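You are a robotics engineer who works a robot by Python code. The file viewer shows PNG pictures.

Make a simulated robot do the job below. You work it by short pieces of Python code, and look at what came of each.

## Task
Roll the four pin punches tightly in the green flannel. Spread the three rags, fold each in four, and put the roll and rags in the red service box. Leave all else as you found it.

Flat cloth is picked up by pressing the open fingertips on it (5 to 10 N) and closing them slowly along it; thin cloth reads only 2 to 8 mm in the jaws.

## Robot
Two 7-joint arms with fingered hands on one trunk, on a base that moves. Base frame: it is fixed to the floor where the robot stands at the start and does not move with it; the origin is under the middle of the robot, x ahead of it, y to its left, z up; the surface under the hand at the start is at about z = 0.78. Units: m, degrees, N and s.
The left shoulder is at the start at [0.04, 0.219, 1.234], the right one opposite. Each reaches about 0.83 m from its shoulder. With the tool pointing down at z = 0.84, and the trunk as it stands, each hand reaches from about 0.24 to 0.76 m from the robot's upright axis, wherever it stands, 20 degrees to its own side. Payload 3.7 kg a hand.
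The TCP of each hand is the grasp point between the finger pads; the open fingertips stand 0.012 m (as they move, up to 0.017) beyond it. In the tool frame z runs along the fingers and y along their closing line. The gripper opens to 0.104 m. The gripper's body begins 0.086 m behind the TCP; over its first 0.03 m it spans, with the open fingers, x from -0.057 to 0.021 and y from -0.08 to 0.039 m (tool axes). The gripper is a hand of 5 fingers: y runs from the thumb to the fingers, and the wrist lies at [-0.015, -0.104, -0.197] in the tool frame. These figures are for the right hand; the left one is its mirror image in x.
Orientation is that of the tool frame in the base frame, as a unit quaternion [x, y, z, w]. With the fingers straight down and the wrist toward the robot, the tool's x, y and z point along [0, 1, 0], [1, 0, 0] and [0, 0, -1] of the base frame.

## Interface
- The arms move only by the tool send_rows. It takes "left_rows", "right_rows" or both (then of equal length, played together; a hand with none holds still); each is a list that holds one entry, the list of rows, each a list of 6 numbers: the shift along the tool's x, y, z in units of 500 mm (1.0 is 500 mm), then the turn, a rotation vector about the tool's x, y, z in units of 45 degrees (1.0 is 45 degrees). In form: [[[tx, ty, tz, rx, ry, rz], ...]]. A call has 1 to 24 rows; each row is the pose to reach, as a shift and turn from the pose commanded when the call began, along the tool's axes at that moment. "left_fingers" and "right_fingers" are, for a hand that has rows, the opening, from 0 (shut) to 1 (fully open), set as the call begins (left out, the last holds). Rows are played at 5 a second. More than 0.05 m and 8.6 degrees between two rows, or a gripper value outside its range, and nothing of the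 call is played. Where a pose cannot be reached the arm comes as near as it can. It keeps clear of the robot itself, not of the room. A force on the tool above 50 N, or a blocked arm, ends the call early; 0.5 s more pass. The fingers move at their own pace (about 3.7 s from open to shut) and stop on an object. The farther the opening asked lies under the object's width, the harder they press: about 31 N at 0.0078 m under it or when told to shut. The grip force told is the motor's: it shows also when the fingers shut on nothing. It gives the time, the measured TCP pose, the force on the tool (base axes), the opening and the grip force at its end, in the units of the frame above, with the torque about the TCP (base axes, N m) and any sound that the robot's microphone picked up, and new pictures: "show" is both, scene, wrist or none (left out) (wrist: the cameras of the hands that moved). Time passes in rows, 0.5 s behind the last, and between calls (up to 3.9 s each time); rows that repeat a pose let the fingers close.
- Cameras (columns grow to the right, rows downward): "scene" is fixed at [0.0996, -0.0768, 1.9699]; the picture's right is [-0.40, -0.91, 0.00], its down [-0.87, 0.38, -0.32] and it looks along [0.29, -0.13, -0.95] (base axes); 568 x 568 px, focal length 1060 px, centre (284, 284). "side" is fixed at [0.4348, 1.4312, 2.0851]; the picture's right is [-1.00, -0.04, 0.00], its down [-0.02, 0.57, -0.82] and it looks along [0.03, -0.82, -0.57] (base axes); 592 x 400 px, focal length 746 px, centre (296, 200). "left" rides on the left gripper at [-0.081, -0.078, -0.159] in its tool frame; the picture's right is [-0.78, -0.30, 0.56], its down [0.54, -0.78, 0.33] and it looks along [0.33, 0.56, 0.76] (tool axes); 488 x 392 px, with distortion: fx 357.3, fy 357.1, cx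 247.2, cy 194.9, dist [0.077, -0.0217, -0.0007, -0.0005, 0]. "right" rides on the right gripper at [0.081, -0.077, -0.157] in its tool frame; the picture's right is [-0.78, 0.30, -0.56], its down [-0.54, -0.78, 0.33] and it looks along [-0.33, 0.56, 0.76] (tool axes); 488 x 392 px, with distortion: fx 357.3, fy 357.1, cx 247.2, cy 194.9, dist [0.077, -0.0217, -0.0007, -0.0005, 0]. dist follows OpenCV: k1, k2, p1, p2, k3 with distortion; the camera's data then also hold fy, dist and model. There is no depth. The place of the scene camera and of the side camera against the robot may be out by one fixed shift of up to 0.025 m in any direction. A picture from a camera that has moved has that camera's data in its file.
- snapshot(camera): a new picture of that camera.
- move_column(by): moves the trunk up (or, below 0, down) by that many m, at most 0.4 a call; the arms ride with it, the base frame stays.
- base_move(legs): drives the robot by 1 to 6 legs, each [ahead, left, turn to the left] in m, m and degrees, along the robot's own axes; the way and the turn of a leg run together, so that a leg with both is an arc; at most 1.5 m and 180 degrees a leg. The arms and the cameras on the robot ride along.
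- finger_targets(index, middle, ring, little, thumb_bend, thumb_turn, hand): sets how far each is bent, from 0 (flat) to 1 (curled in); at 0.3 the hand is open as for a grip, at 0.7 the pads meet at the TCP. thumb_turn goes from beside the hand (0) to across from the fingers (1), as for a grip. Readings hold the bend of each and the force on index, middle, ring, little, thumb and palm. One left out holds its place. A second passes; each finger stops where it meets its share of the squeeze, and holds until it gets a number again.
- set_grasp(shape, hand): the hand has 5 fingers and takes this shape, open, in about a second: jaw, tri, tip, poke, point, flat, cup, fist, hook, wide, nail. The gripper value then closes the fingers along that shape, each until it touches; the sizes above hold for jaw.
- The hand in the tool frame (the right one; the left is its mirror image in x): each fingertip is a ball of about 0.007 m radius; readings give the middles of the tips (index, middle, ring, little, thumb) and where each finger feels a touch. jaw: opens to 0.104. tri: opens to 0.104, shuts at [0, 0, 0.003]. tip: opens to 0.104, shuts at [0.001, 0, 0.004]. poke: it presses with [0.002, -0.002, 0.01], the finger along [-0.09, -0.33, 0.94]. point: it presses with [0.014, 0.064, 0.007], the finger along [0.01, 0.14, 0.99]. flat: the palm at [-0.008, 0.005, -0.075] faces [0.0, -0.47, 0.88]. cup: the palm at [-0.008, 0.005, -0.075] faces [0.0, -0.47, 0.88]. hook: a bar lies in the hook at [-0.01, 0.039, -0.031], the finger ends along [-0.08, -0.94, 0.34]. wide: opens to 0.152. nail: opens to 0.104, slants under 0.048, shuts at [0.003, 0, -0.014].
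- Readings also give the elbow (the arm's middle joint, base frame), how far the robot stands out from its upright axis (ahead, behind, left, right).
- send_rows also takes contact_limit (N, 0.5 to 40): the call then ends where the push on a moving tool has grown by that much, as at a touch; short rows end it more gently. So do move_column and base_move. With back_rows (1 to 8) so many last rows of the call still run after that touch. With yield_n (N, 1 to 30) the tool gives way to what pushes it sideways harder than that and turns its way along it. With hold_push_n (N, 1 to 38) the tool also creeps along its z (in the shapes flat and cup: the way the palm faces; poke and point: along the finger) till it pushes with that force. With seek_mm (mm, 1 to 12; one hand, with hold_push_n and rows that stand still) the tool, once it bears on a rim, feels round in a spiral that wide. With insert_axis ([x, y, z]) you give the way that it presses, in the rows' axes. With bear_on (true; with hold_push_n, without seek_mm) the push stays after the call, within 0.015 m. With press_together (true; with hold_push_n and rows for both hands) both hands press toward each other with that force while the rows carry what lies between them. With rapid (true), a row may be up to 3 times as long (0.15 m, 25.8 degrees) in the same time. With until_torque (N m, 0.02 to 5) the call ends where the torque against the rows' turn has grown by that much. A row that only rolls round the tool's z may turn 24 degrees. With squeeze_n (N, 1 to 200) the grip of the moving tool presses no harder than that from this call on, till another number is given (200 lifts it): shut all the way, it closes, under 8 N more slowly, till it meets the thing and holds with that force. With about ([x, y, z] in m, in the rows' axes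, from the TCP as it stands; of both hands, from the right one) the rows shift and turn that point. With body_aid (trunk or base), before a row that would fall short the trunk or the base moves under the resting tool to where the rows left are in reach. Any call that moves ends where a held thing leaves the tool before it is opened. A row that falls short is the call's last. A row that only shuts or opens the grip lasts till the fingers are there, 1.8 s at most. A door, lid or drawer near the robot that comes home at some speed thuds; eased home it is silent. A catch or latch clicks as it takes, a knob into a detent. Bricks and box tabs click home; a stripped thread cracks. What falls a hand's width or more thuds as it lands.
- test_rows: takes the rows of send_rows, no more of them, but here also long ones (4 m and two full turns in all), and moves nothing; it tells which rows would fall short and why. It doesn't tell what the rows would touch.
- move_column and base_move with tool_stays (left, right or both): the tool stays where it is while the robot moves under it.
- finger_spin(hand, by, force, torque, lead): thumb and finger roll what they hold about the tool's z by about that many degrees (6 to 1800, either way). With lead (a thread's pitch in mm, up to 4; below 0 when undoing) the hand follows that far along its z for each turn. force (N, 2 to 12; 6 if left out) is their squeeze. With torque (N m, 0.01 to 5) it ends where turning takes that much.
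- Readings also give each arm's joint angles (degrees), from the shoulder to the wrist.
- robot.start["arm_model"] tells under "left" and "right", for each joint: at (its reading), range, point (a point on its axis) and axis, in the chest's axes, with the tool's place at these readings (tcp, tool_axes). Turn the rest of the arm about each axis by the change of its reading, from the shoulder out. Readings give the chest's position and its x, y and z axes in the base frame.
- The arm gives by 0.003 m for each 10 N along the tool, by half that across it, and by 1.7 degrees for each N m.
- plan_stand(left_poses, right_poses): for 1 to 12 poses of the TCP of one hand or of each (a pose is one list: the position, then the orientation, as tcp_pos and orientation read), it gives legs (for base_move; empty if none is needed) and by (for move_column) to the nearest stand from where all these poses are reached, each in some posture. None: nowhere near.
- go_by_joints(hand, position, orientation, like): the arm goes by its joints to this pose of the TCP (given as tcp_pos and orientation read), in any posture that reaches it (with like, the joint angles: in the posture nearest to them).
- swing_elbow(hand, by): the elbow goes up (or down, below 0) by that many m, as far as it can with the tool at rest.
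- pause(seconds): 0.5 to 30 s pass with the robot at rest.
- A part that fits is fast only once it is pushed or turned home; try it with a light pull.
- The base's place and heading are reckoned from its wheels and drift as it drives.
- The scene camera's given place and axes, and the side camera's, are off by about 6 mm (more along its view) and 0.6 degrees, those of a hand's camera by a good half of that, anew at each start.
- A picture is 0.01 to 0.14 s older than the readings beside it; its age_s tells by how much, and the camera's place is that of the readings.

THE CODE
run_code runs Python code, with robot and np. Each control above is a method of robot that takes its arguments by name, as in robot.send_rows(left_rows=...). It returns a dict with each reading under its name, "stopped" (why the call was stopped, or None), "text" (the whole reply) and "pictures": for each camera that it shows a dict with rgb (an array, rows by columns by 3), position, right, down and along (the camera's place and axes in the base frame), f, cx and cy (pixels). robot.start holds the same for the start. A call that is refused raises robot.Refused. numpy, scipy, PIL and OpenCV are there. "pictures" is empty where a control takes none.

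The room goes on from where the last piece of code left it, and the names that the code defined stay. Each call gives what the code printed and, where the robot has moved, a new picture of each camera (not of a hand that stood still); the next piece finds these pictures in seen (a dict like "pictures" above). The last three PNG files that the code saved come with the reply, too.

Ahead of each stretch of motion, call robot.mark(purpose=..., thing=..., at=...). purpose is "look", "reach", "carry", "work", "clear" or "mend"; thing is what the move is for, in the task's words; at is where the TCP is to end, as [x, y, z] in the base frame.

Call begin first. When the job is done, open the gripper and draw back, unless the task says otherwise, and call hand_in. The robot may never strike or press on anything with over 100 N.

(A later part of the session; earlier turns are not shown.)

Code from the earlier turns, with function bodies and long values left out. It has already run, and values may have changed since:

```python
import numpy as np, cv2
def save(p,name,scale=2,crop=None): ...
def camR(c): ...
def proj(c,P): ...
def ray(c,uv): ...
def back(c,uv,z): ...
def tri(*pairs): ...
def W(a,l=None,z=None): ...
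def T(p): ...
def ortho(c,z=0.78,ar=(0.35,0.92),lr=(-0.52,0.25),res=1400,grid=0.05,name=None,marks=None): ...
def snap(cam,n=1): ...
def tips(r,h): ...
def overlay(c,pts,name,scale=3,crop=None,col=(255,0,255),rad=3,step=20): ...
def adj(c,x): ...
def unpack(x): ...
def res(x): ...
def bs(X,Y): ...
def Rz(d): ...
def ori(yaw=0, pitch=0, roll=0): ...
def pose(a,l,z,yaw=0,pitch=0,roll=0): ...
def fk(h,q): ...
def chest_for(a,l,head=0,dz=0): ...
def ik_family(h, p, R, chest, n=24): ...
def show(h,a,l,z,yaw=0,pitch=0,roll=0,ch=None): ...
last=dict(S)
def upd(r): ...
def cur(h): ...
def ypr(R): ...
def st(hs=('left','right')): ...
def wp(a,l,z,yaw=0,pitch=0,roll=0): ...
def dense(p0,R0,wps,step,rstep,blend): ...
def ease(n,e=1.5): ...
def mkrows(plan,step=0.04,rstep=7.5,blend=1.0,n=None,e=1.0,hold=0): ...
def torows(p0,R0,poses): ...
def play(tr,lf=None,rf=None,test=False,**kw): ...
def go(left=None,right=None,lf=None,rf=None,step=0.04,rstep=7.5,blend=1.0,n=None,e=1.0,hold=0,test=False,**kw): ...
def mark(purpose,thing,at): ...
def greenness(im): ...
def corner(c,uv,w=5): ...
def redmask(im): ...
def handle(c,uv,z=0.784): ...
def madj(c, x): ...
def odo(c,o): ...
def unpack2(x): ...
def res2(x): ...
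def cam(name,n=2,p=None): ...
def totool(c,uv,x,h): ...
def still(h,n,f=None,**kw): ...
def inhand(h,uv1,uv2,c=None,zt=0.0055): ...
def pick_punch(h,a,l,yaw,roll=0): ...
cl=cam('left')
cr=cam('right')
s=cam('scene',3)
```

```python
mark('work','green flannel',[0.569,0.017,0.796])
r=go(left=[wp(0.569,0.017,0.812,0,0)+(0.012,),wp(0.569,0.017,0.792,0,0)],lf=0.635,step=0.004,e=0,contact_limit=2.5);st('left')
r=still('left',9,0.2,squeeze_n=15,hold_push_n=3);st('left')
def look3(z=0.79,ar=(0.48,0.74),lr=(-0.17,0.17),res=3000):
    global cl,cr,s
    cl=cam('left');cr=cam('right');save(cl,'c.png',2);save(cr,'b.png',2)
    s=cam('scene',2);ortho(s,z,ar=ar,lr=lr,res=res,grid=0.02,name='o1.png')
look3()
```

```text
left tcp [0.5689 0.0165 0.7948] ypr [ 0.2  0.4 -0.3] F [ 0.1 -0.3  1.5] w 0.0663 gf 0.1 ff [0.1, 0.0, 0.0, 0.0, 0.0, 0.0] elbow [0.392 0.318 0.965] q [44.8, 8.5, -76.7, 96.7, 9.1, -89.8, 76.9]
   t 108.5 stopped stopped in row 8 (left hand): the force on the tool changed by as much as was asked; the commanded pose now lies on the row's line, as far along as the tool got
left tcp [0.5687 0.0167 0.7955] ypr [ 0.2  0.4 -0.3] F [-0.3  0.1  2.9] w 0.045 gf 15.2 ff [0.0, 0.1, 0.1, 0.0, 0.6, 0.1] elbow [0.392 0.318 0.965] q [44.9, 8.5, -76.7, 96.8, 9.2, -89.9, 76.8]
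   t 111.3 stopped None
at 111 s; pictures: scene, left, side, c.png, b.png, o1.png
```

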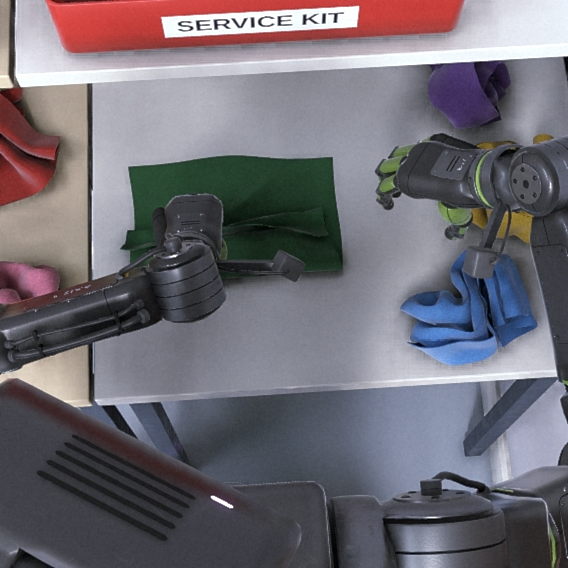

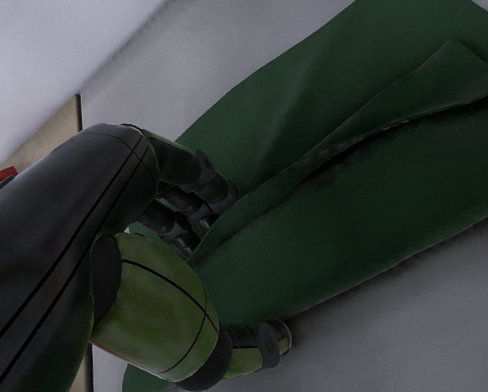

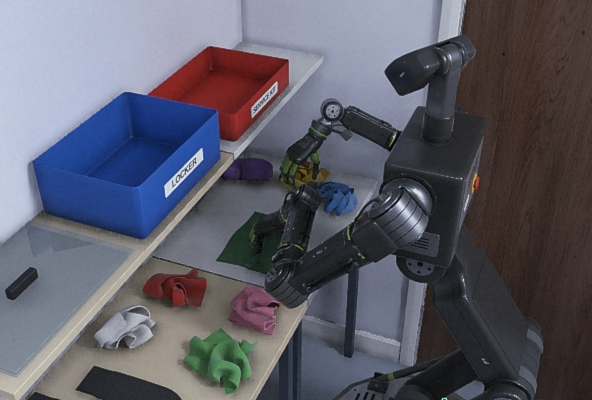

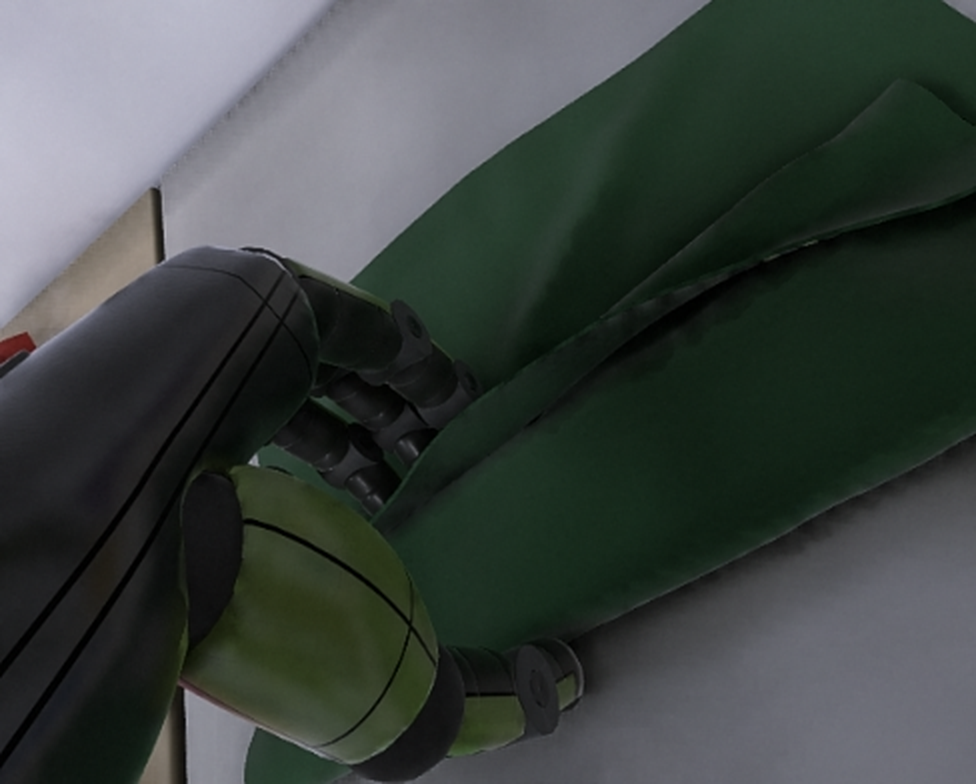

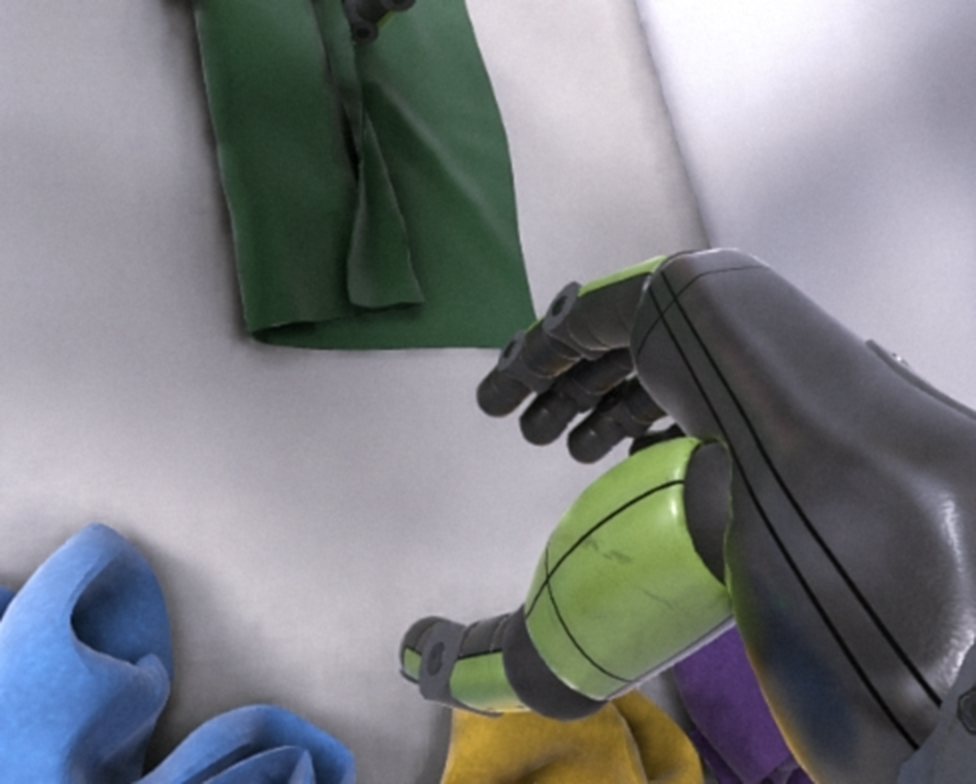

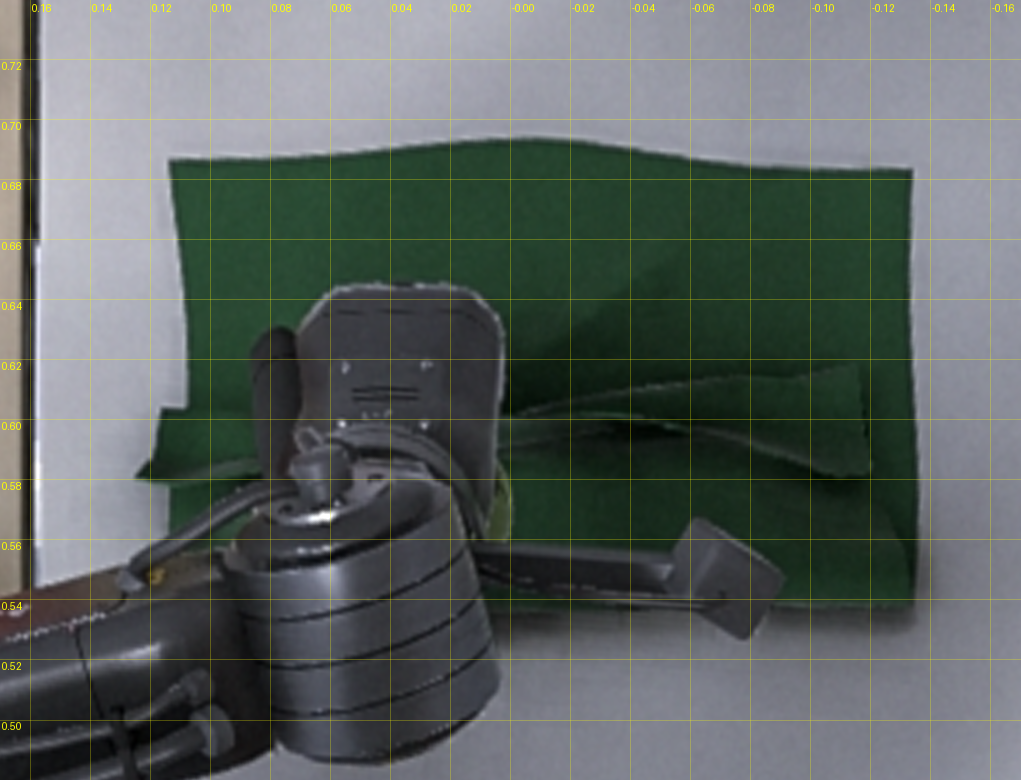

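```python
def about_pose(h,pt_tool,yaw,pitch,shift=(0,0,0),roll=0):
    p,R=cur(h);c=p+R@np.array(pt_tool);Rn=ori(yaw,pitch,roll);return (c+W(shift)-Rn@np.array(pt_tool),Rn)
ft=np.array(last['left_fingertips']);print(ft)
piv=[0,ft[1][1],ft[1][2]]
r=go(left=[about_pose('left',piv,0,-10,(0,0,0.0005)),about_pose('left',piv,0,-20,(0,0,0.001))],lf=0.15,rstep=3,e=0,squeeze_n=28,hold=1);st('left');print(np.array(last['left_fingertips']))
look3()
```

```text
[[-0.0059  0.0273  0.0039]
 [ 0.0106  0.0284  0.0035]
 [ 0.0268  0.0243 -0.0002]
 [ 0.043   0.0227 -0.011 ]
 [-0.0011 -0.0362  0.003 ]]
left tcp [0.5724 0.016  0.8069] ypr [  0.1 -19.9  -0.2] F [-0.1 -0.3  3.1] w 0.0073 gf 2.0 ff [0.0, 0.0, 0.1, 0.1, 0.0, 0.1] elbow [0.412 0.293 0.984] q [49.1, 3.9, -66.2, 84.4, 30.7, -94.2, 64.6]
   t 113.4 stopped None
[[-0.0058  0.0067  0.0024]
 [ 0.0113  0.0074  0.0027]
 [ 0.0277  0.0154 -0.0004]
 [ 0.0427  0.0051 -0.0118]
 [-0.0003 -0.0104  0.0017]]
at 113 s; pictures: scene, left, side, c.png, b.png, o1.png
```

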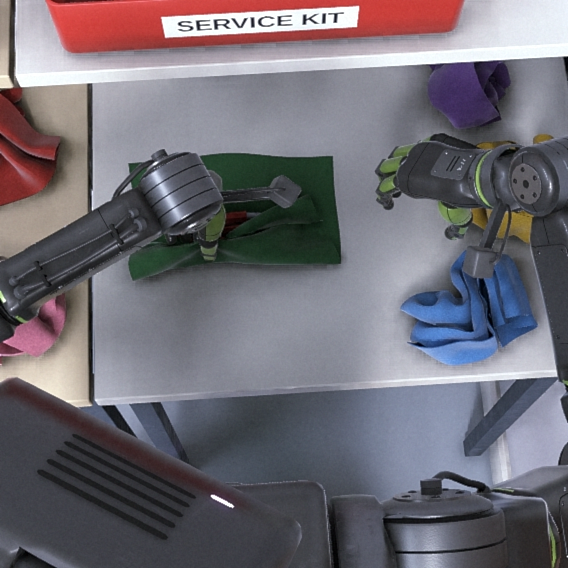

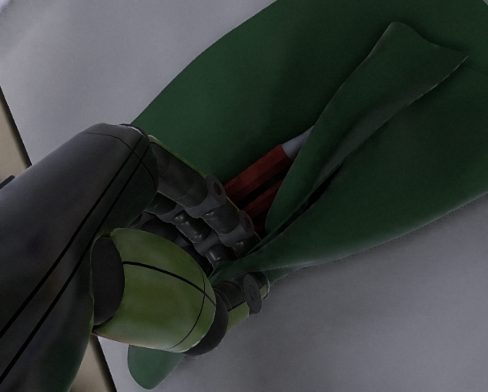

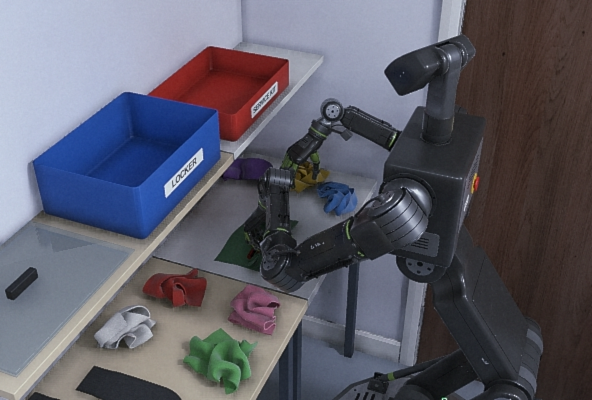

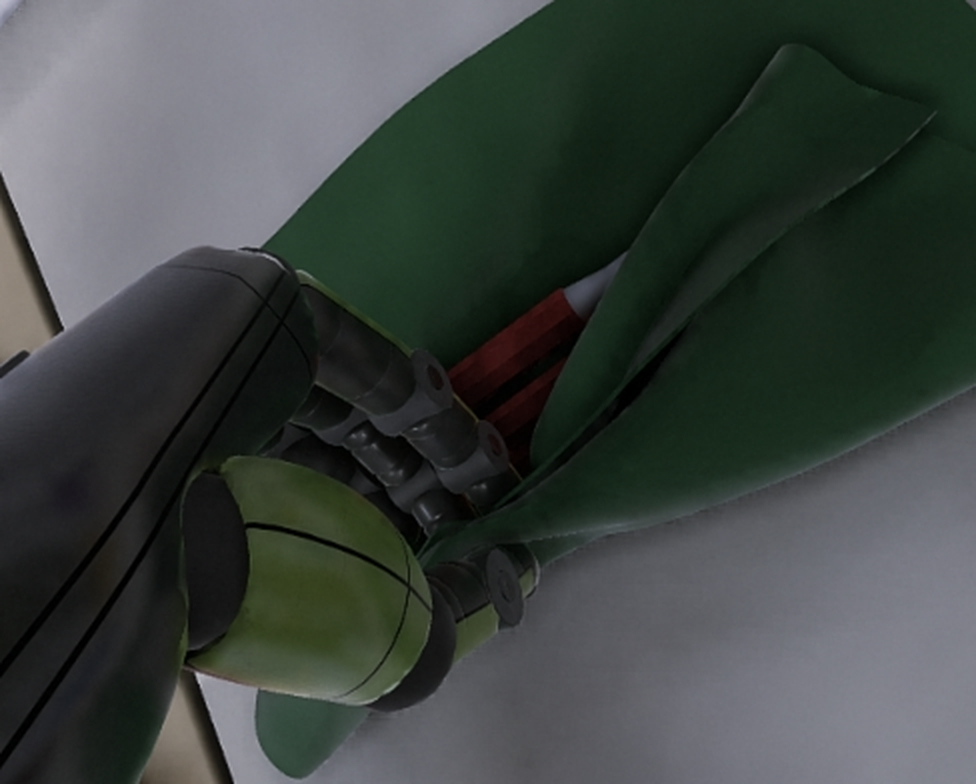

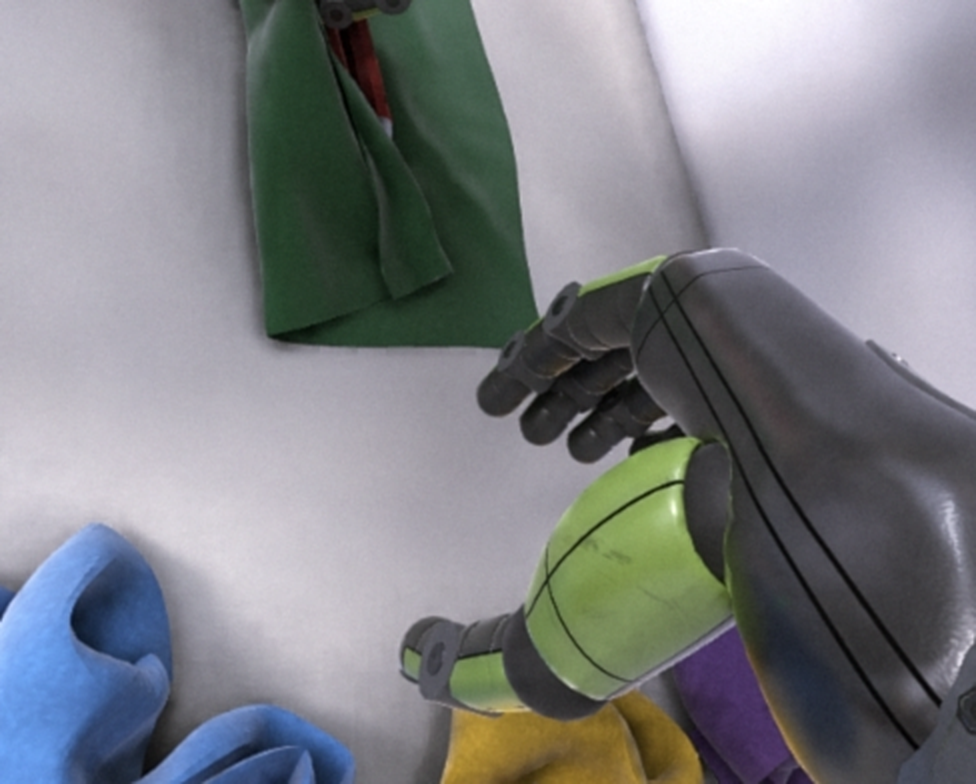

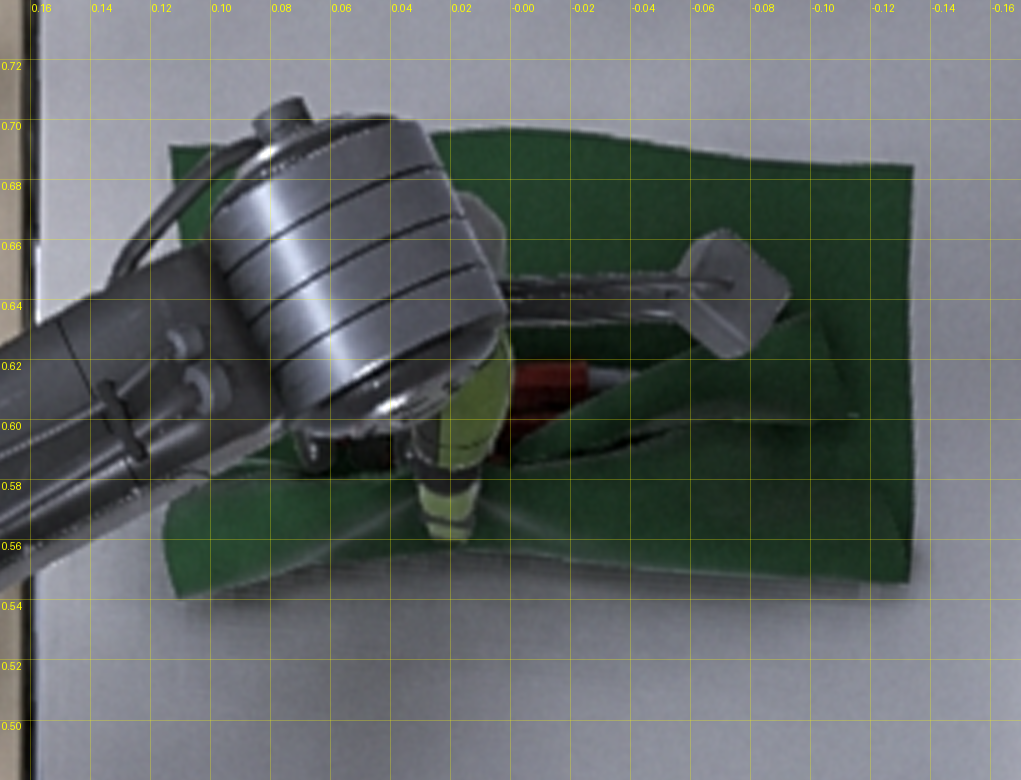

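```python
mark('mend','green flannel',[0.56,0.12,0.86])
r=go(left=wp(0.568,0.016,0.816,0,-16),lf=0.3,n=4,e=0);st('left')
r=go(left=[wp(0.565,0.03,0.85,-3,-8),wp(0.56,0.125,0.865,-14,0)],right=wp(0.56,-0.15,0.865,25,0),lf=0.3,rf=0.3);st()
look3()
```

```text
left tcp [0.5675 0.0163 0.8147] ypr [  0.1 -16.1   0.3] F [-0.7 -0.1  1.2] w 0.0343 gf 0.0 ff [0.0, 0.0, 0.1, 0.0, 0.1, 0.0] elbow [0.41  0.299 0.982] q [48.6, 4.9, -67.6, 89.1, 27.3, -95.4, 67.1]
   t 114.8 stopped None
left tcp [0.5603 0.1248 0.8644] ypr [-13.9  -0.1   0.1] F [ 0.1  0.  -0.1] w 0.0325 gf 0.1 ff [0.1, 0.0, 0.0, 0.0, 0.1, 0.0] elbow [0.377 0.44  1.003] q [47.3, 31.5, -67.7, 119.4, 24.7, -85.5, 59.5]
right tcp [ 0.5605 -0.1496  0.8647] ypr [25.1 -0.1 -0.2] F [ 0.1  0.4 -0.2] w 0.0312 gf 0.1 ff [0.0, 0.0, 0.0, 0.0, 0.0, 0.0] elbow [ 0.236 -0.31   0.921] q [9.8, 31.0, -8.2, 122.2, 37.1, -85.1, 1.3]
   t 116.7 stopped None
at 117 s; pictures: scene, right, left, side, c.png, b.png, o1.png
```

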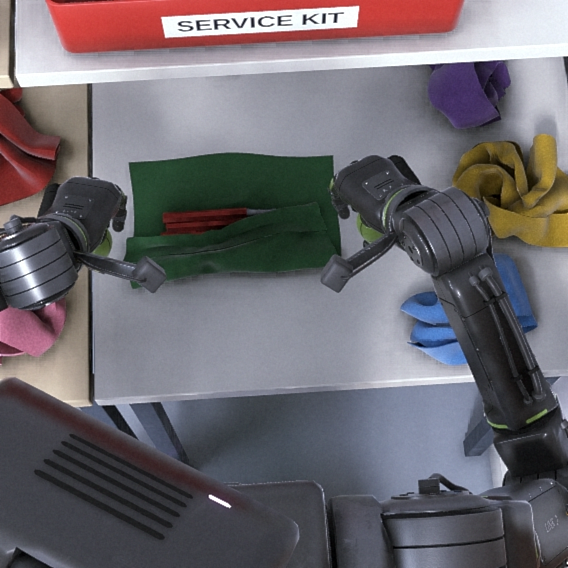

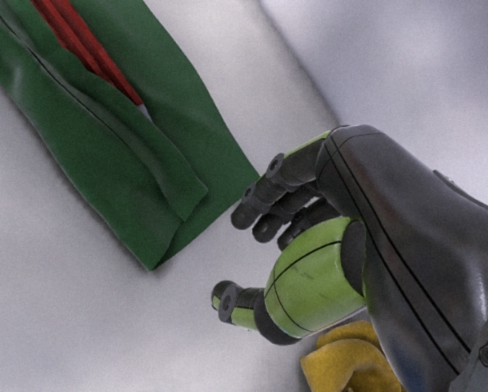

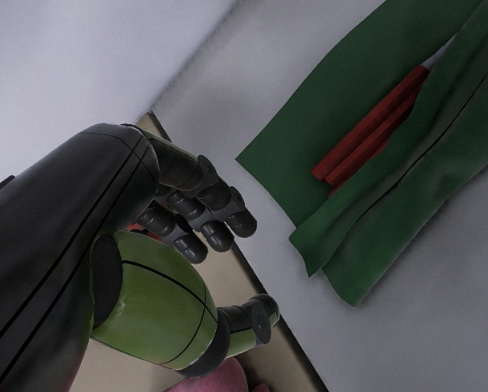

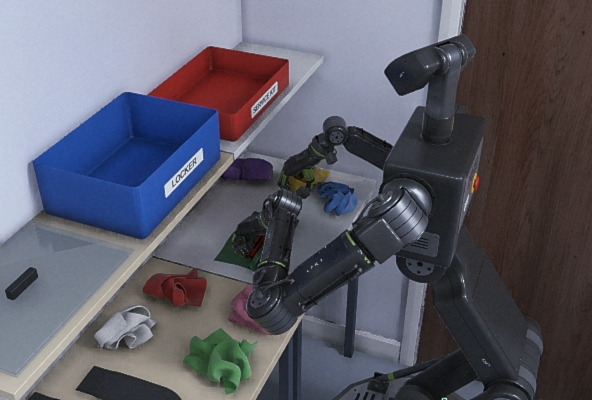

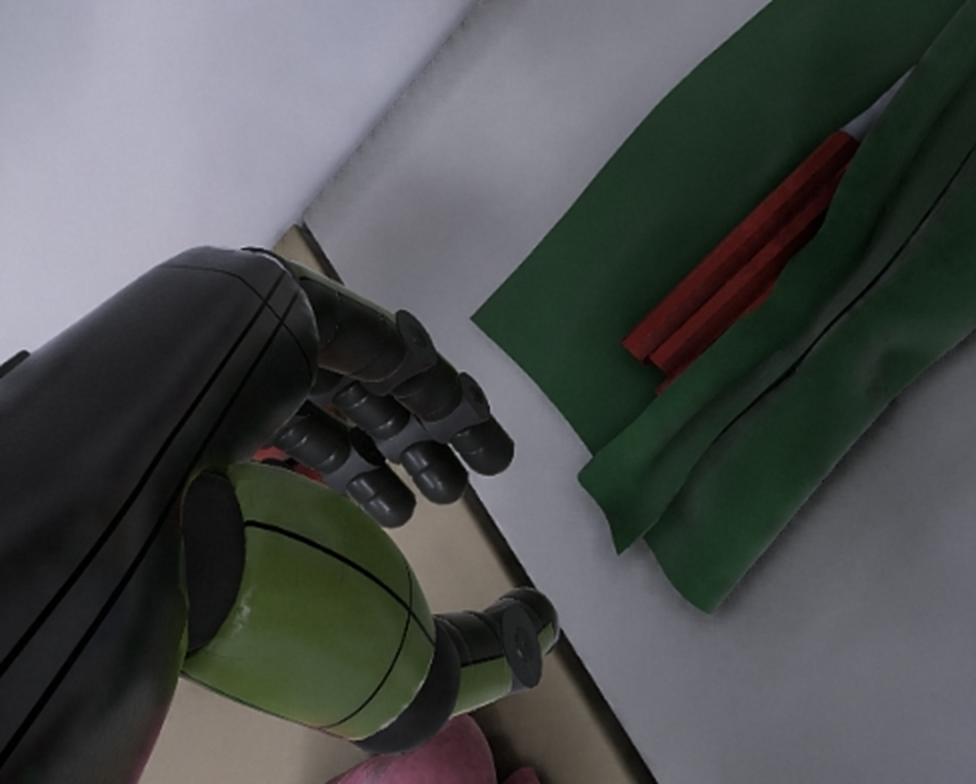

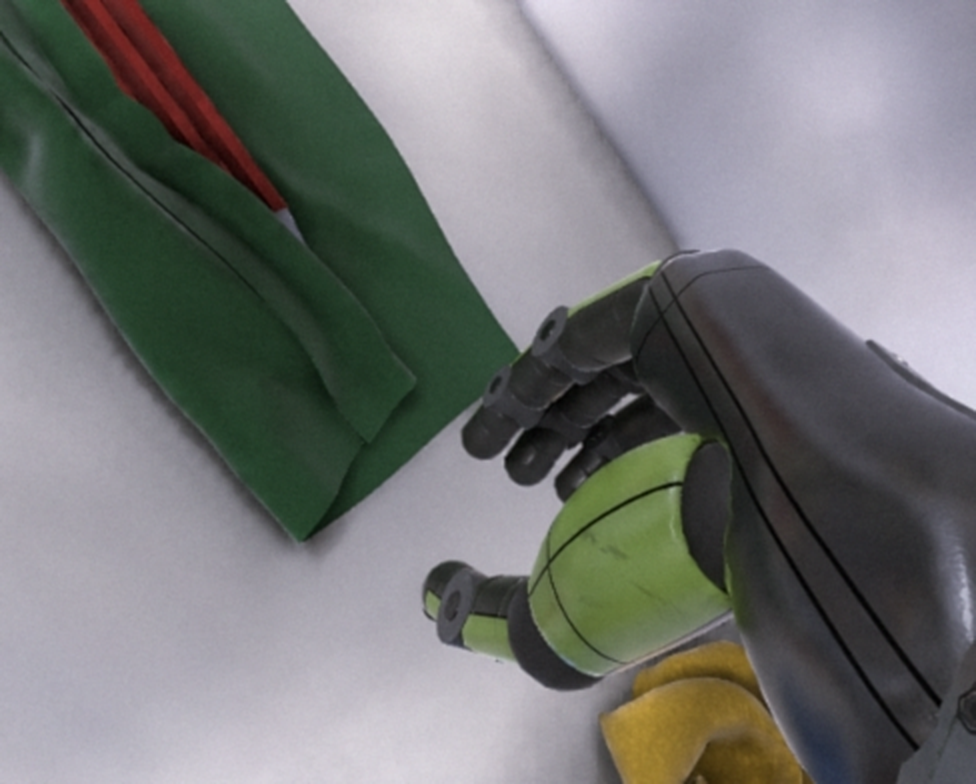

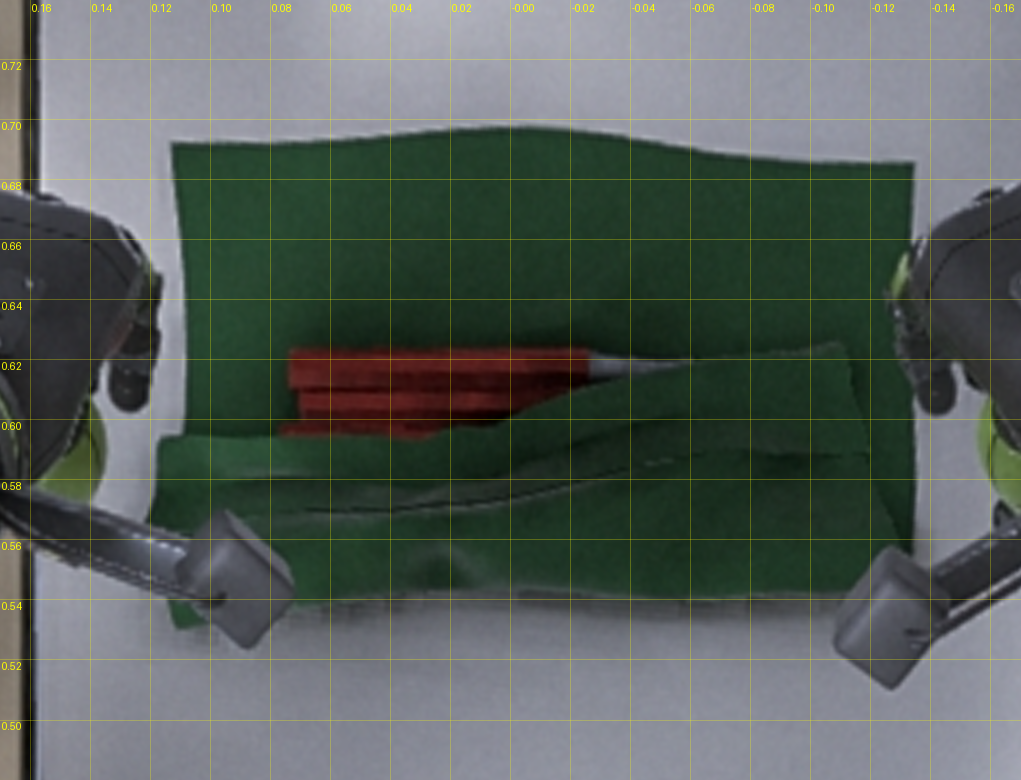

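```python
overlay(s,None,'a.png',5,crop=(110,140,360,300),step=10)
overlay(cl,None,'c.png',4,crop=(220,100,488,330));overlay(cr,None,'b.png',4,crop=(20,60,290,290))
sp=lambda a,l,z=0.79: tuple(proj(s,W(a,l,z))[0])
for nm,prs in dict(FLc=((cl,(236,159)),(s,sp(0.692,0.113))),Lcrease=((cl,(289.5,238)),(s,sp(0.594,0.117))),Rcrease=((cr,(207,189)),(s,sp(0.625,-0.111))),Rfree=((cr,(186,221)),(s,sp(0.587,-0.120))),Rfold=((cr,(151,270)),(s,sp(0.545,-0.135))),Lfold=((cl,(355,306)),(s,sp(0.53,0.112)))).items():
    p,e=tri(*prs);print(nm,T(p),np.round(e,4))
```

```text
FLc [0.6956 0.112  0.783 ] [0.0019 0.0019]
Lcrease [0.5971 0.1169 0.7838] [0.0012 0.0012]
Rcrease [ 0.6287 -0.111   0.7809] [0.0005 0.0005]
Rfree [ 0.5837 -0.12    0.7985] [0.0006 0.0006]
Rfold [ 0.5475 -0.1345  0.7838] [0.001 0.001]
Lfold [0.5377 0.1145 0.7646] [0.0013 0.0013]
at 117 s; pictures: a.png, c.png, b.png
```

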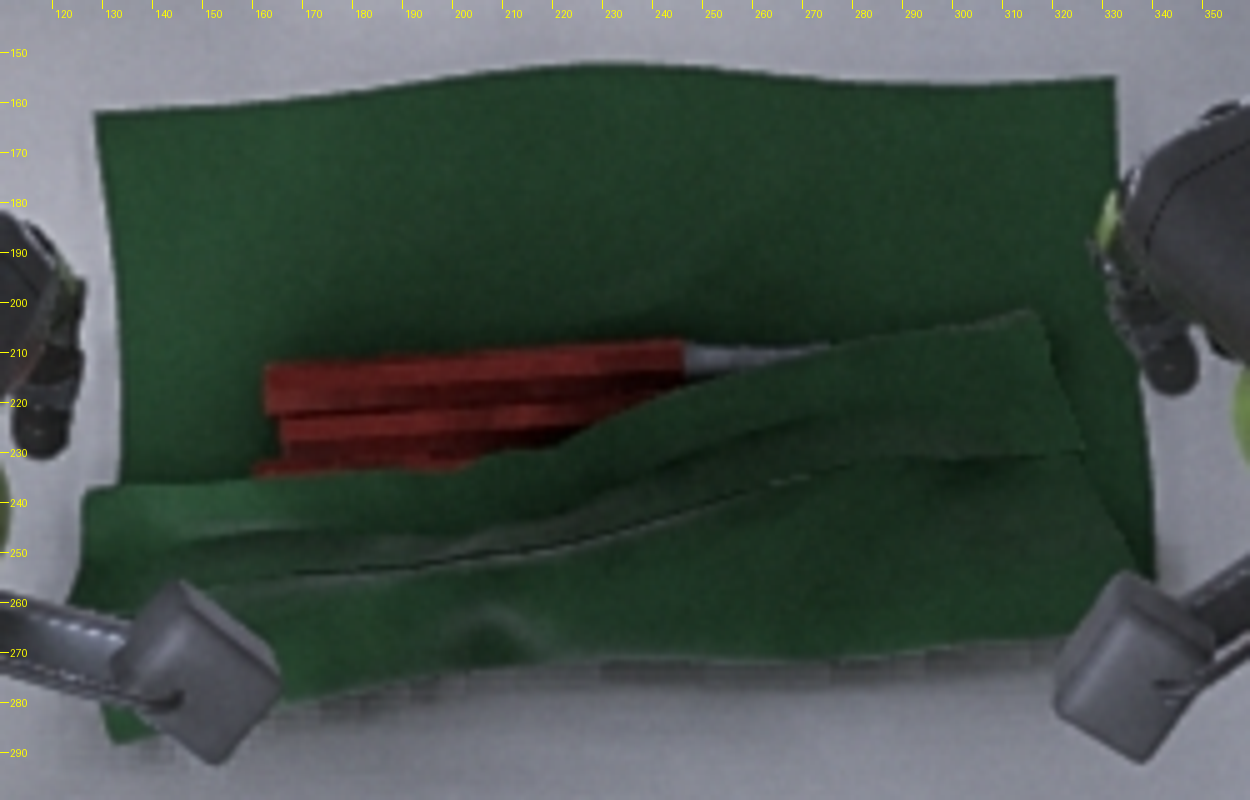

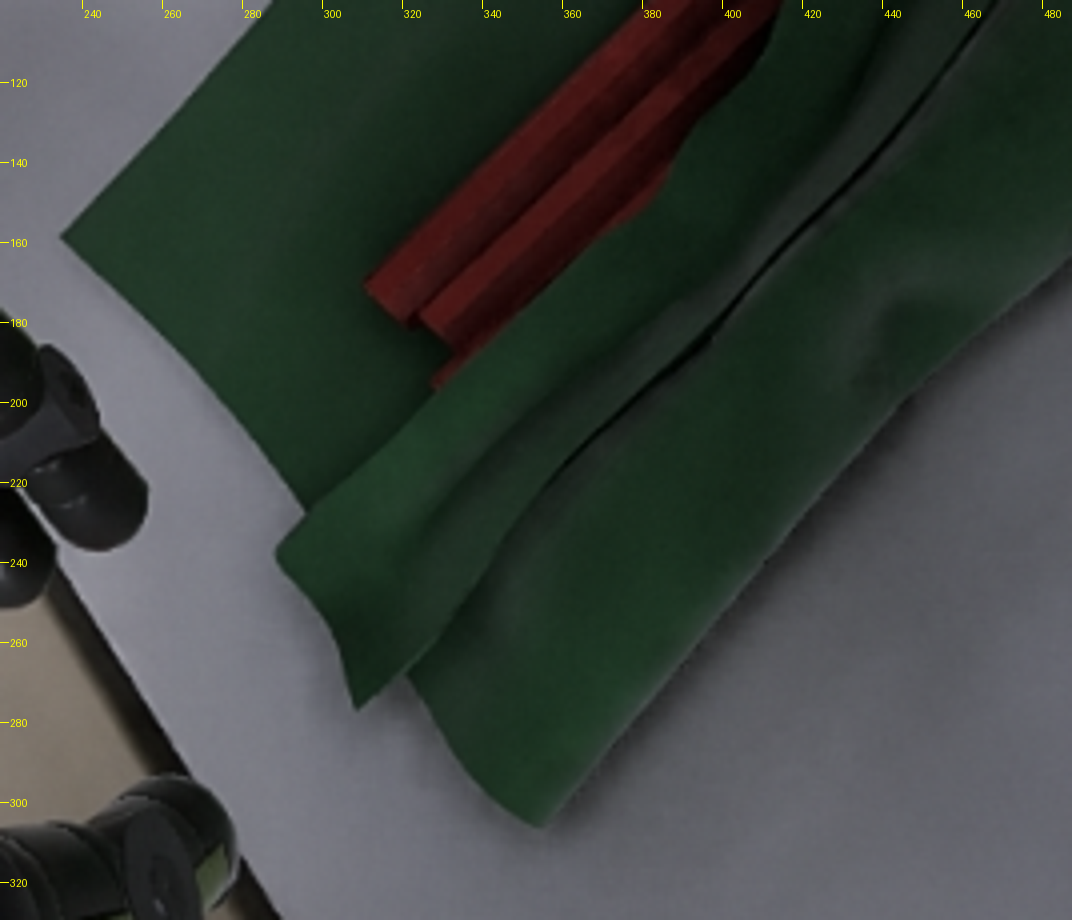

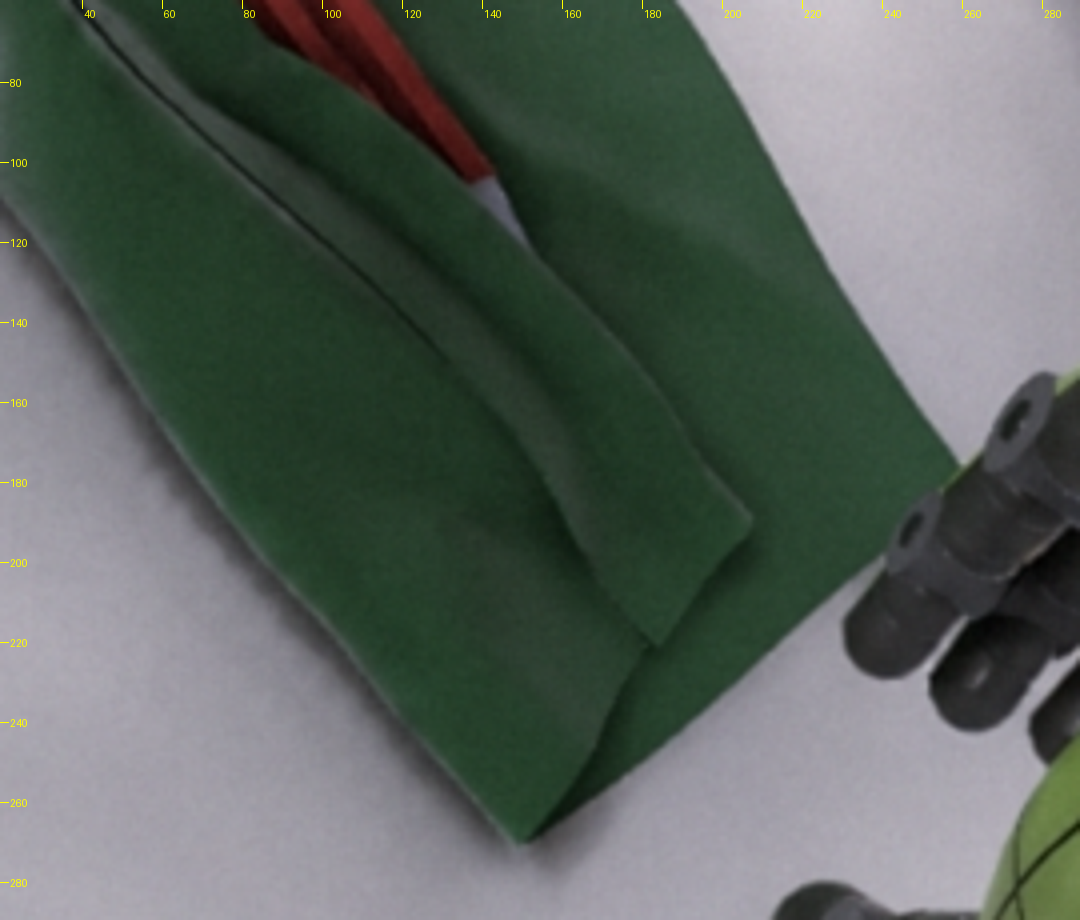

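```python
mark('mend','green flannel',[0.608,-0.102,0.793])
r=go(left=[wp(0.586,0.102,0.82,-10,0),wp(0.586,0.101,0.7975,-10,0)+(0.008,)],right=[wp(0.608,-0.104,0.816,10,0),wp(0.608,-0.103,0.793,10,0)+(0.008,)],lf=0.22,rf=0.26,step=0.025);st()
r=still(['left','right'],6,0.0,squeeze_n=15);st()
r=go(left=wp(0.575,0.102,0.822,-10,0),right=wp(0.592,-0.104,0.818,10,0),step=0.008);st()
look3()
```

```text
left tcp [0.5855 0.1014 0.7979] ypr [-10.4   0.1  -0.3] F [ 0.2 -0.   0.2] w 0.0229 gf 0.0 ff [0.1, 0.0, 0.1, 0.0, 0.0, 0.1] elbow [0.372 0.406 0.975] q [42.9, 25.0, -70.7, 105.7, 16.3, -77.9, 61.8]
right tcp [ 0.6077 -0.1027  0.7939] ypr [10.   0.1  0.2] F [ 0.   0.4 -0.2] w 0.0281 gf 0.1 ff [0.1, 0.0, 0.1, 0.1, 0.1, 0.0] elbow [ 0.25  -0.244  0.895] q [11.9, 18.5, -17.9, 108.5, 14.1, -76.8, 13.8]
   t 119.2 stopped None
left tcp [0.5856 0.1015 0.7981] ypr [-10.4   0.1  -0.3] F [ 0.3 -0.1  0.6] w 0.0 gf 14.8 ff [0.0, 0.1, 0.1, 0.0, 0.0, 0.1] elbow [0.372 0.406 0.975] q [42.9, 25.0, -70.7, 105.7, 16.4, -77.9, 61.7]
right tcp [ 0.6077 -0.1028  0.794 ] ypr [10.   0.1  0.2] F [ 0.2  0.4 -0.1] w 0.0 gf 14.7 ff [0.0, 0.1, 0.0, 0.1, 0.1, 0.0] elbow [ 0.25  -0.244  0.895] q [11.9, 18.5, -17.9, 108.5, 14.1, -76.8, 13.8]
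   t 122.4 stopped None
left tcp [0.5758 0.1023 0.8219] ypr [-10.   -0.1   0.3] F [0.2 0.2 0.2] w 0.0 gf 14.8 ff [0.0, 0.0, 0.0, 0.0, 0.0, 0.0] elbow [0.379 0.409 0.982] q [45.0, 25.4, -70.6, 110.3, 18.1, -83.2, 63.0]
right tcp [ 0.5928 -0.1045  0.8183] ypr [10.   0.1  0.2] F [ 0.   0.2 -0.2] w 0.0 gf 3.1 ff [0.0, 0.1, 0.0, 0.0, 0.1, 0.0] elbow [ 0.248 -0.25   0.895] q [11.5, 19.5, -17.0, 114.6, 15.0, -82.1, 14.8]
   t 123.9 stopped None
at 124 s; pictures: scene, right, left, side, c.png, b.png, o1.png
```

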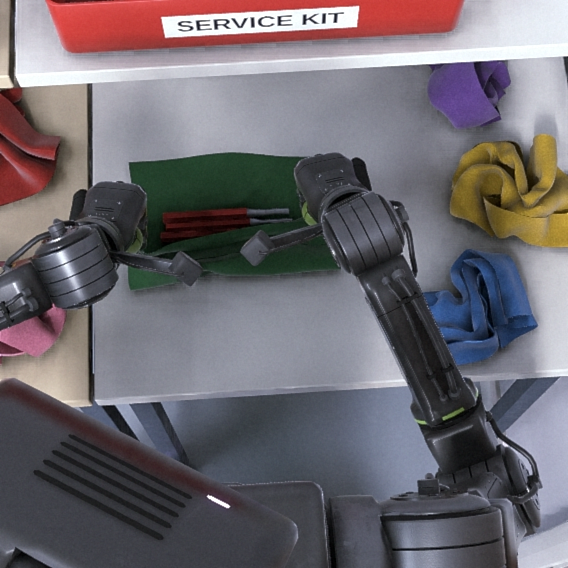

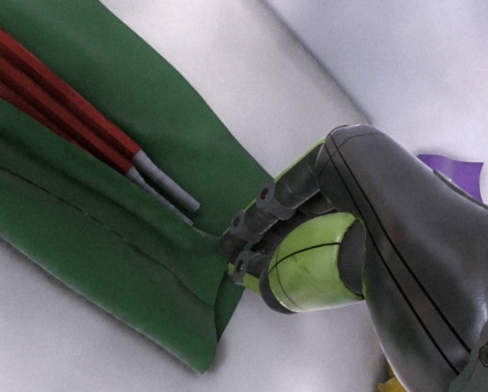

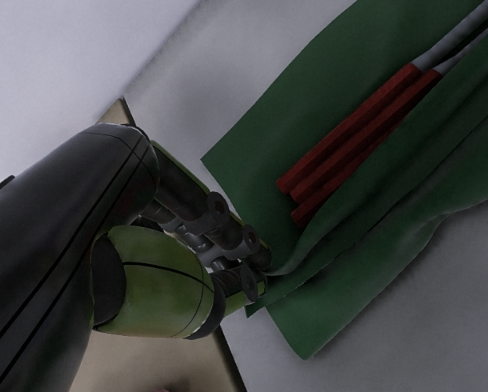

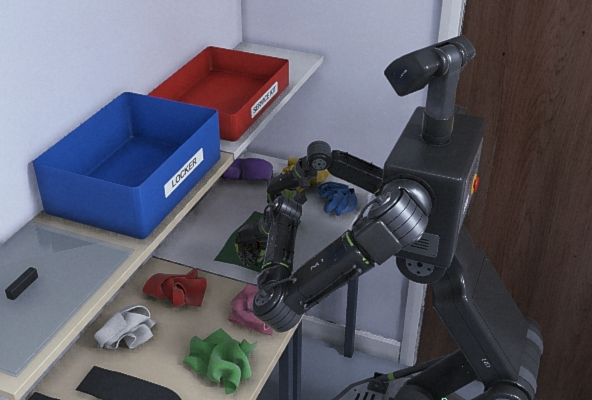

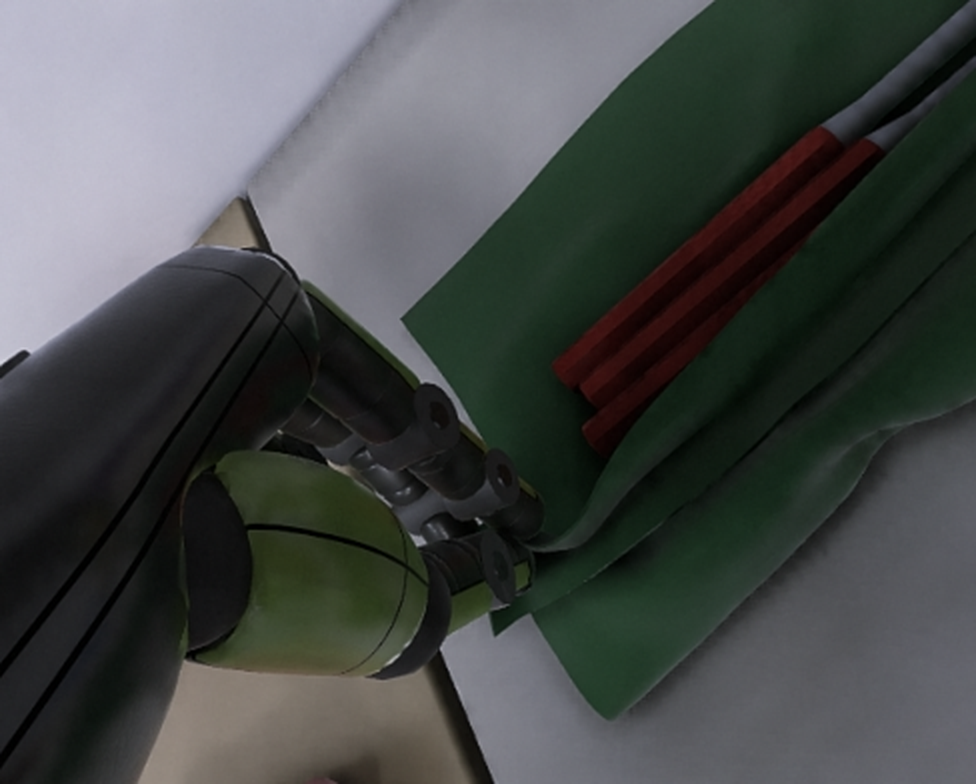

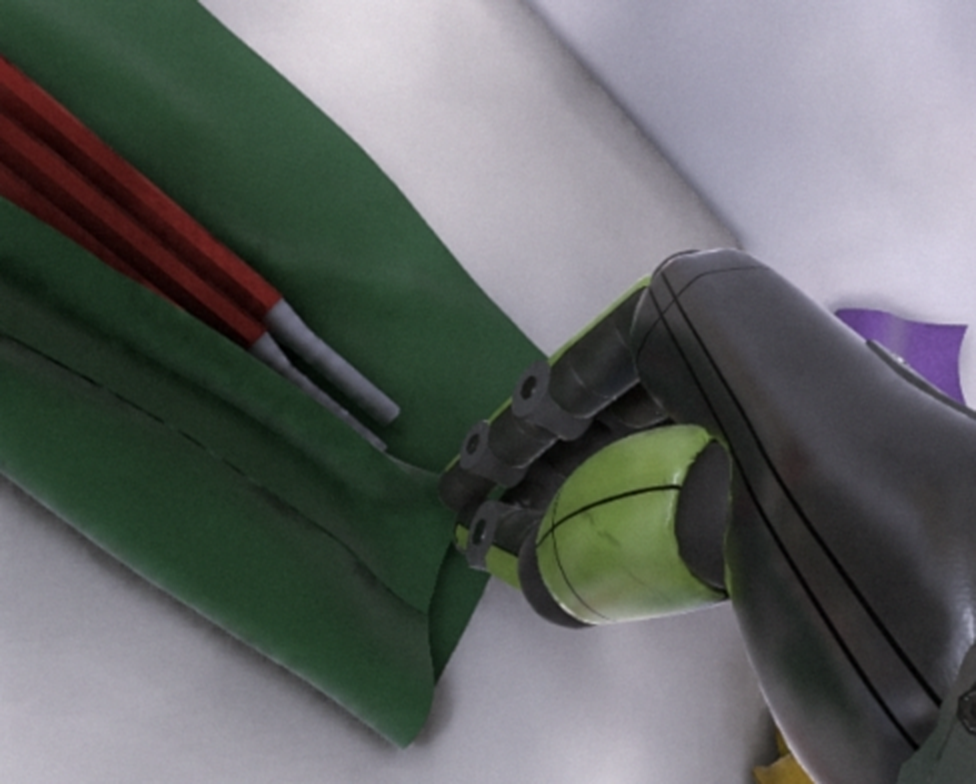

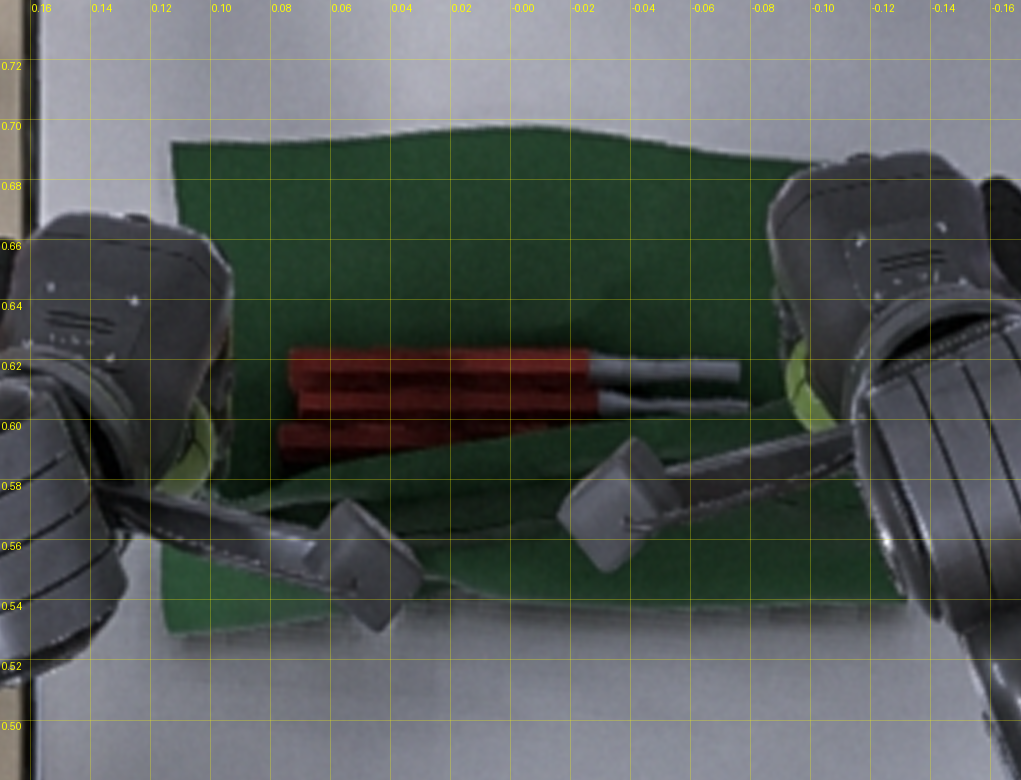

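```python
print(T(back(cr,(215,240),0.787)),T(back(cr,(214,305),0.787)),T(back(cr,(195,228),0.787)))
r=go(right=[wp(0.591,-0.103,0.812,10,0),wp(0.591,-0.103,0.7915,10,0)+(0.005,)],rf=0.31,step=0.003,e=0);st('right')
r=still('right',7,0.0,squeeze_n=15);st('right')
r=go(left=wp(0.565,0.102,0.826,-10,0),right=wp(0.572,-0.104,0.82,10,0),step=0.008);st()
look3()
```

```text
[ 0.6064 -0.0982  0.787 ] [ 0.573  -0.1187  0.787 ] [ 0.6038 -0.0831  0.787 ]
right tcp [ 0.5907 -0.1033  0.7913] ypr [10.  -0.1 -0.2] F [ 0.2  0.2 -0.1] w 0.0307 gf 0.0 ff [0.1, 0.1, 0.1, 0.0, 0.0, 0.0] elbow [ 0.237 -0.248  0.891] q [9.2, 19.2, -18.0, 111.9, 13.1, -77.6, 14.7]
   t 125.9 stopped None
right tcp [ 0.5903 -0.1028  0.7922] ypr [10.   0.  -0.2] F [0.1 1.3 2.5] w 0.0 gf 14.7 ff [0.1, 0.1, 0.1, 0.0, 0.0, 0.0] elbow [ 0.236 -0.247  0.891] q [9.3, 19.2, -18.0, 112.0, 13.1, -77.7, 14.7]
   t 129.0 stopped None
left tcp [0.5653 0.1017 0.8261] ypr [-10.   -0.1  -0.2] F [ 0.2 -0.   0.2] w 0.0 gf 14.9 ff [0.0, 0.0, 0.1, 0.0, 0.1, 0.0] elbow [0.375 0.412 0.981] q [44.3, 26.0, -70.5, 112.8, 17.9, -84.6, 63.8]
right tcp [ 0.5723 -0.1042  0.819 ] ypr [10.  -0.1 -0.2] F [ 0.4  0.4 -0.1] w 0.0 gf 14.2 ff [0.0, 0.0, 0.0, 0.1, 0.0, 0.0] elbow [ 0.232 -0.253  0.892] q [8.5, 20.2, -17.1, 118.8, 13.9, -83.4, 15.8]
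   t 130.5 stopped None
at 131 s; pictures: scene, right, left, side, c.png, b.png, o1.png
```

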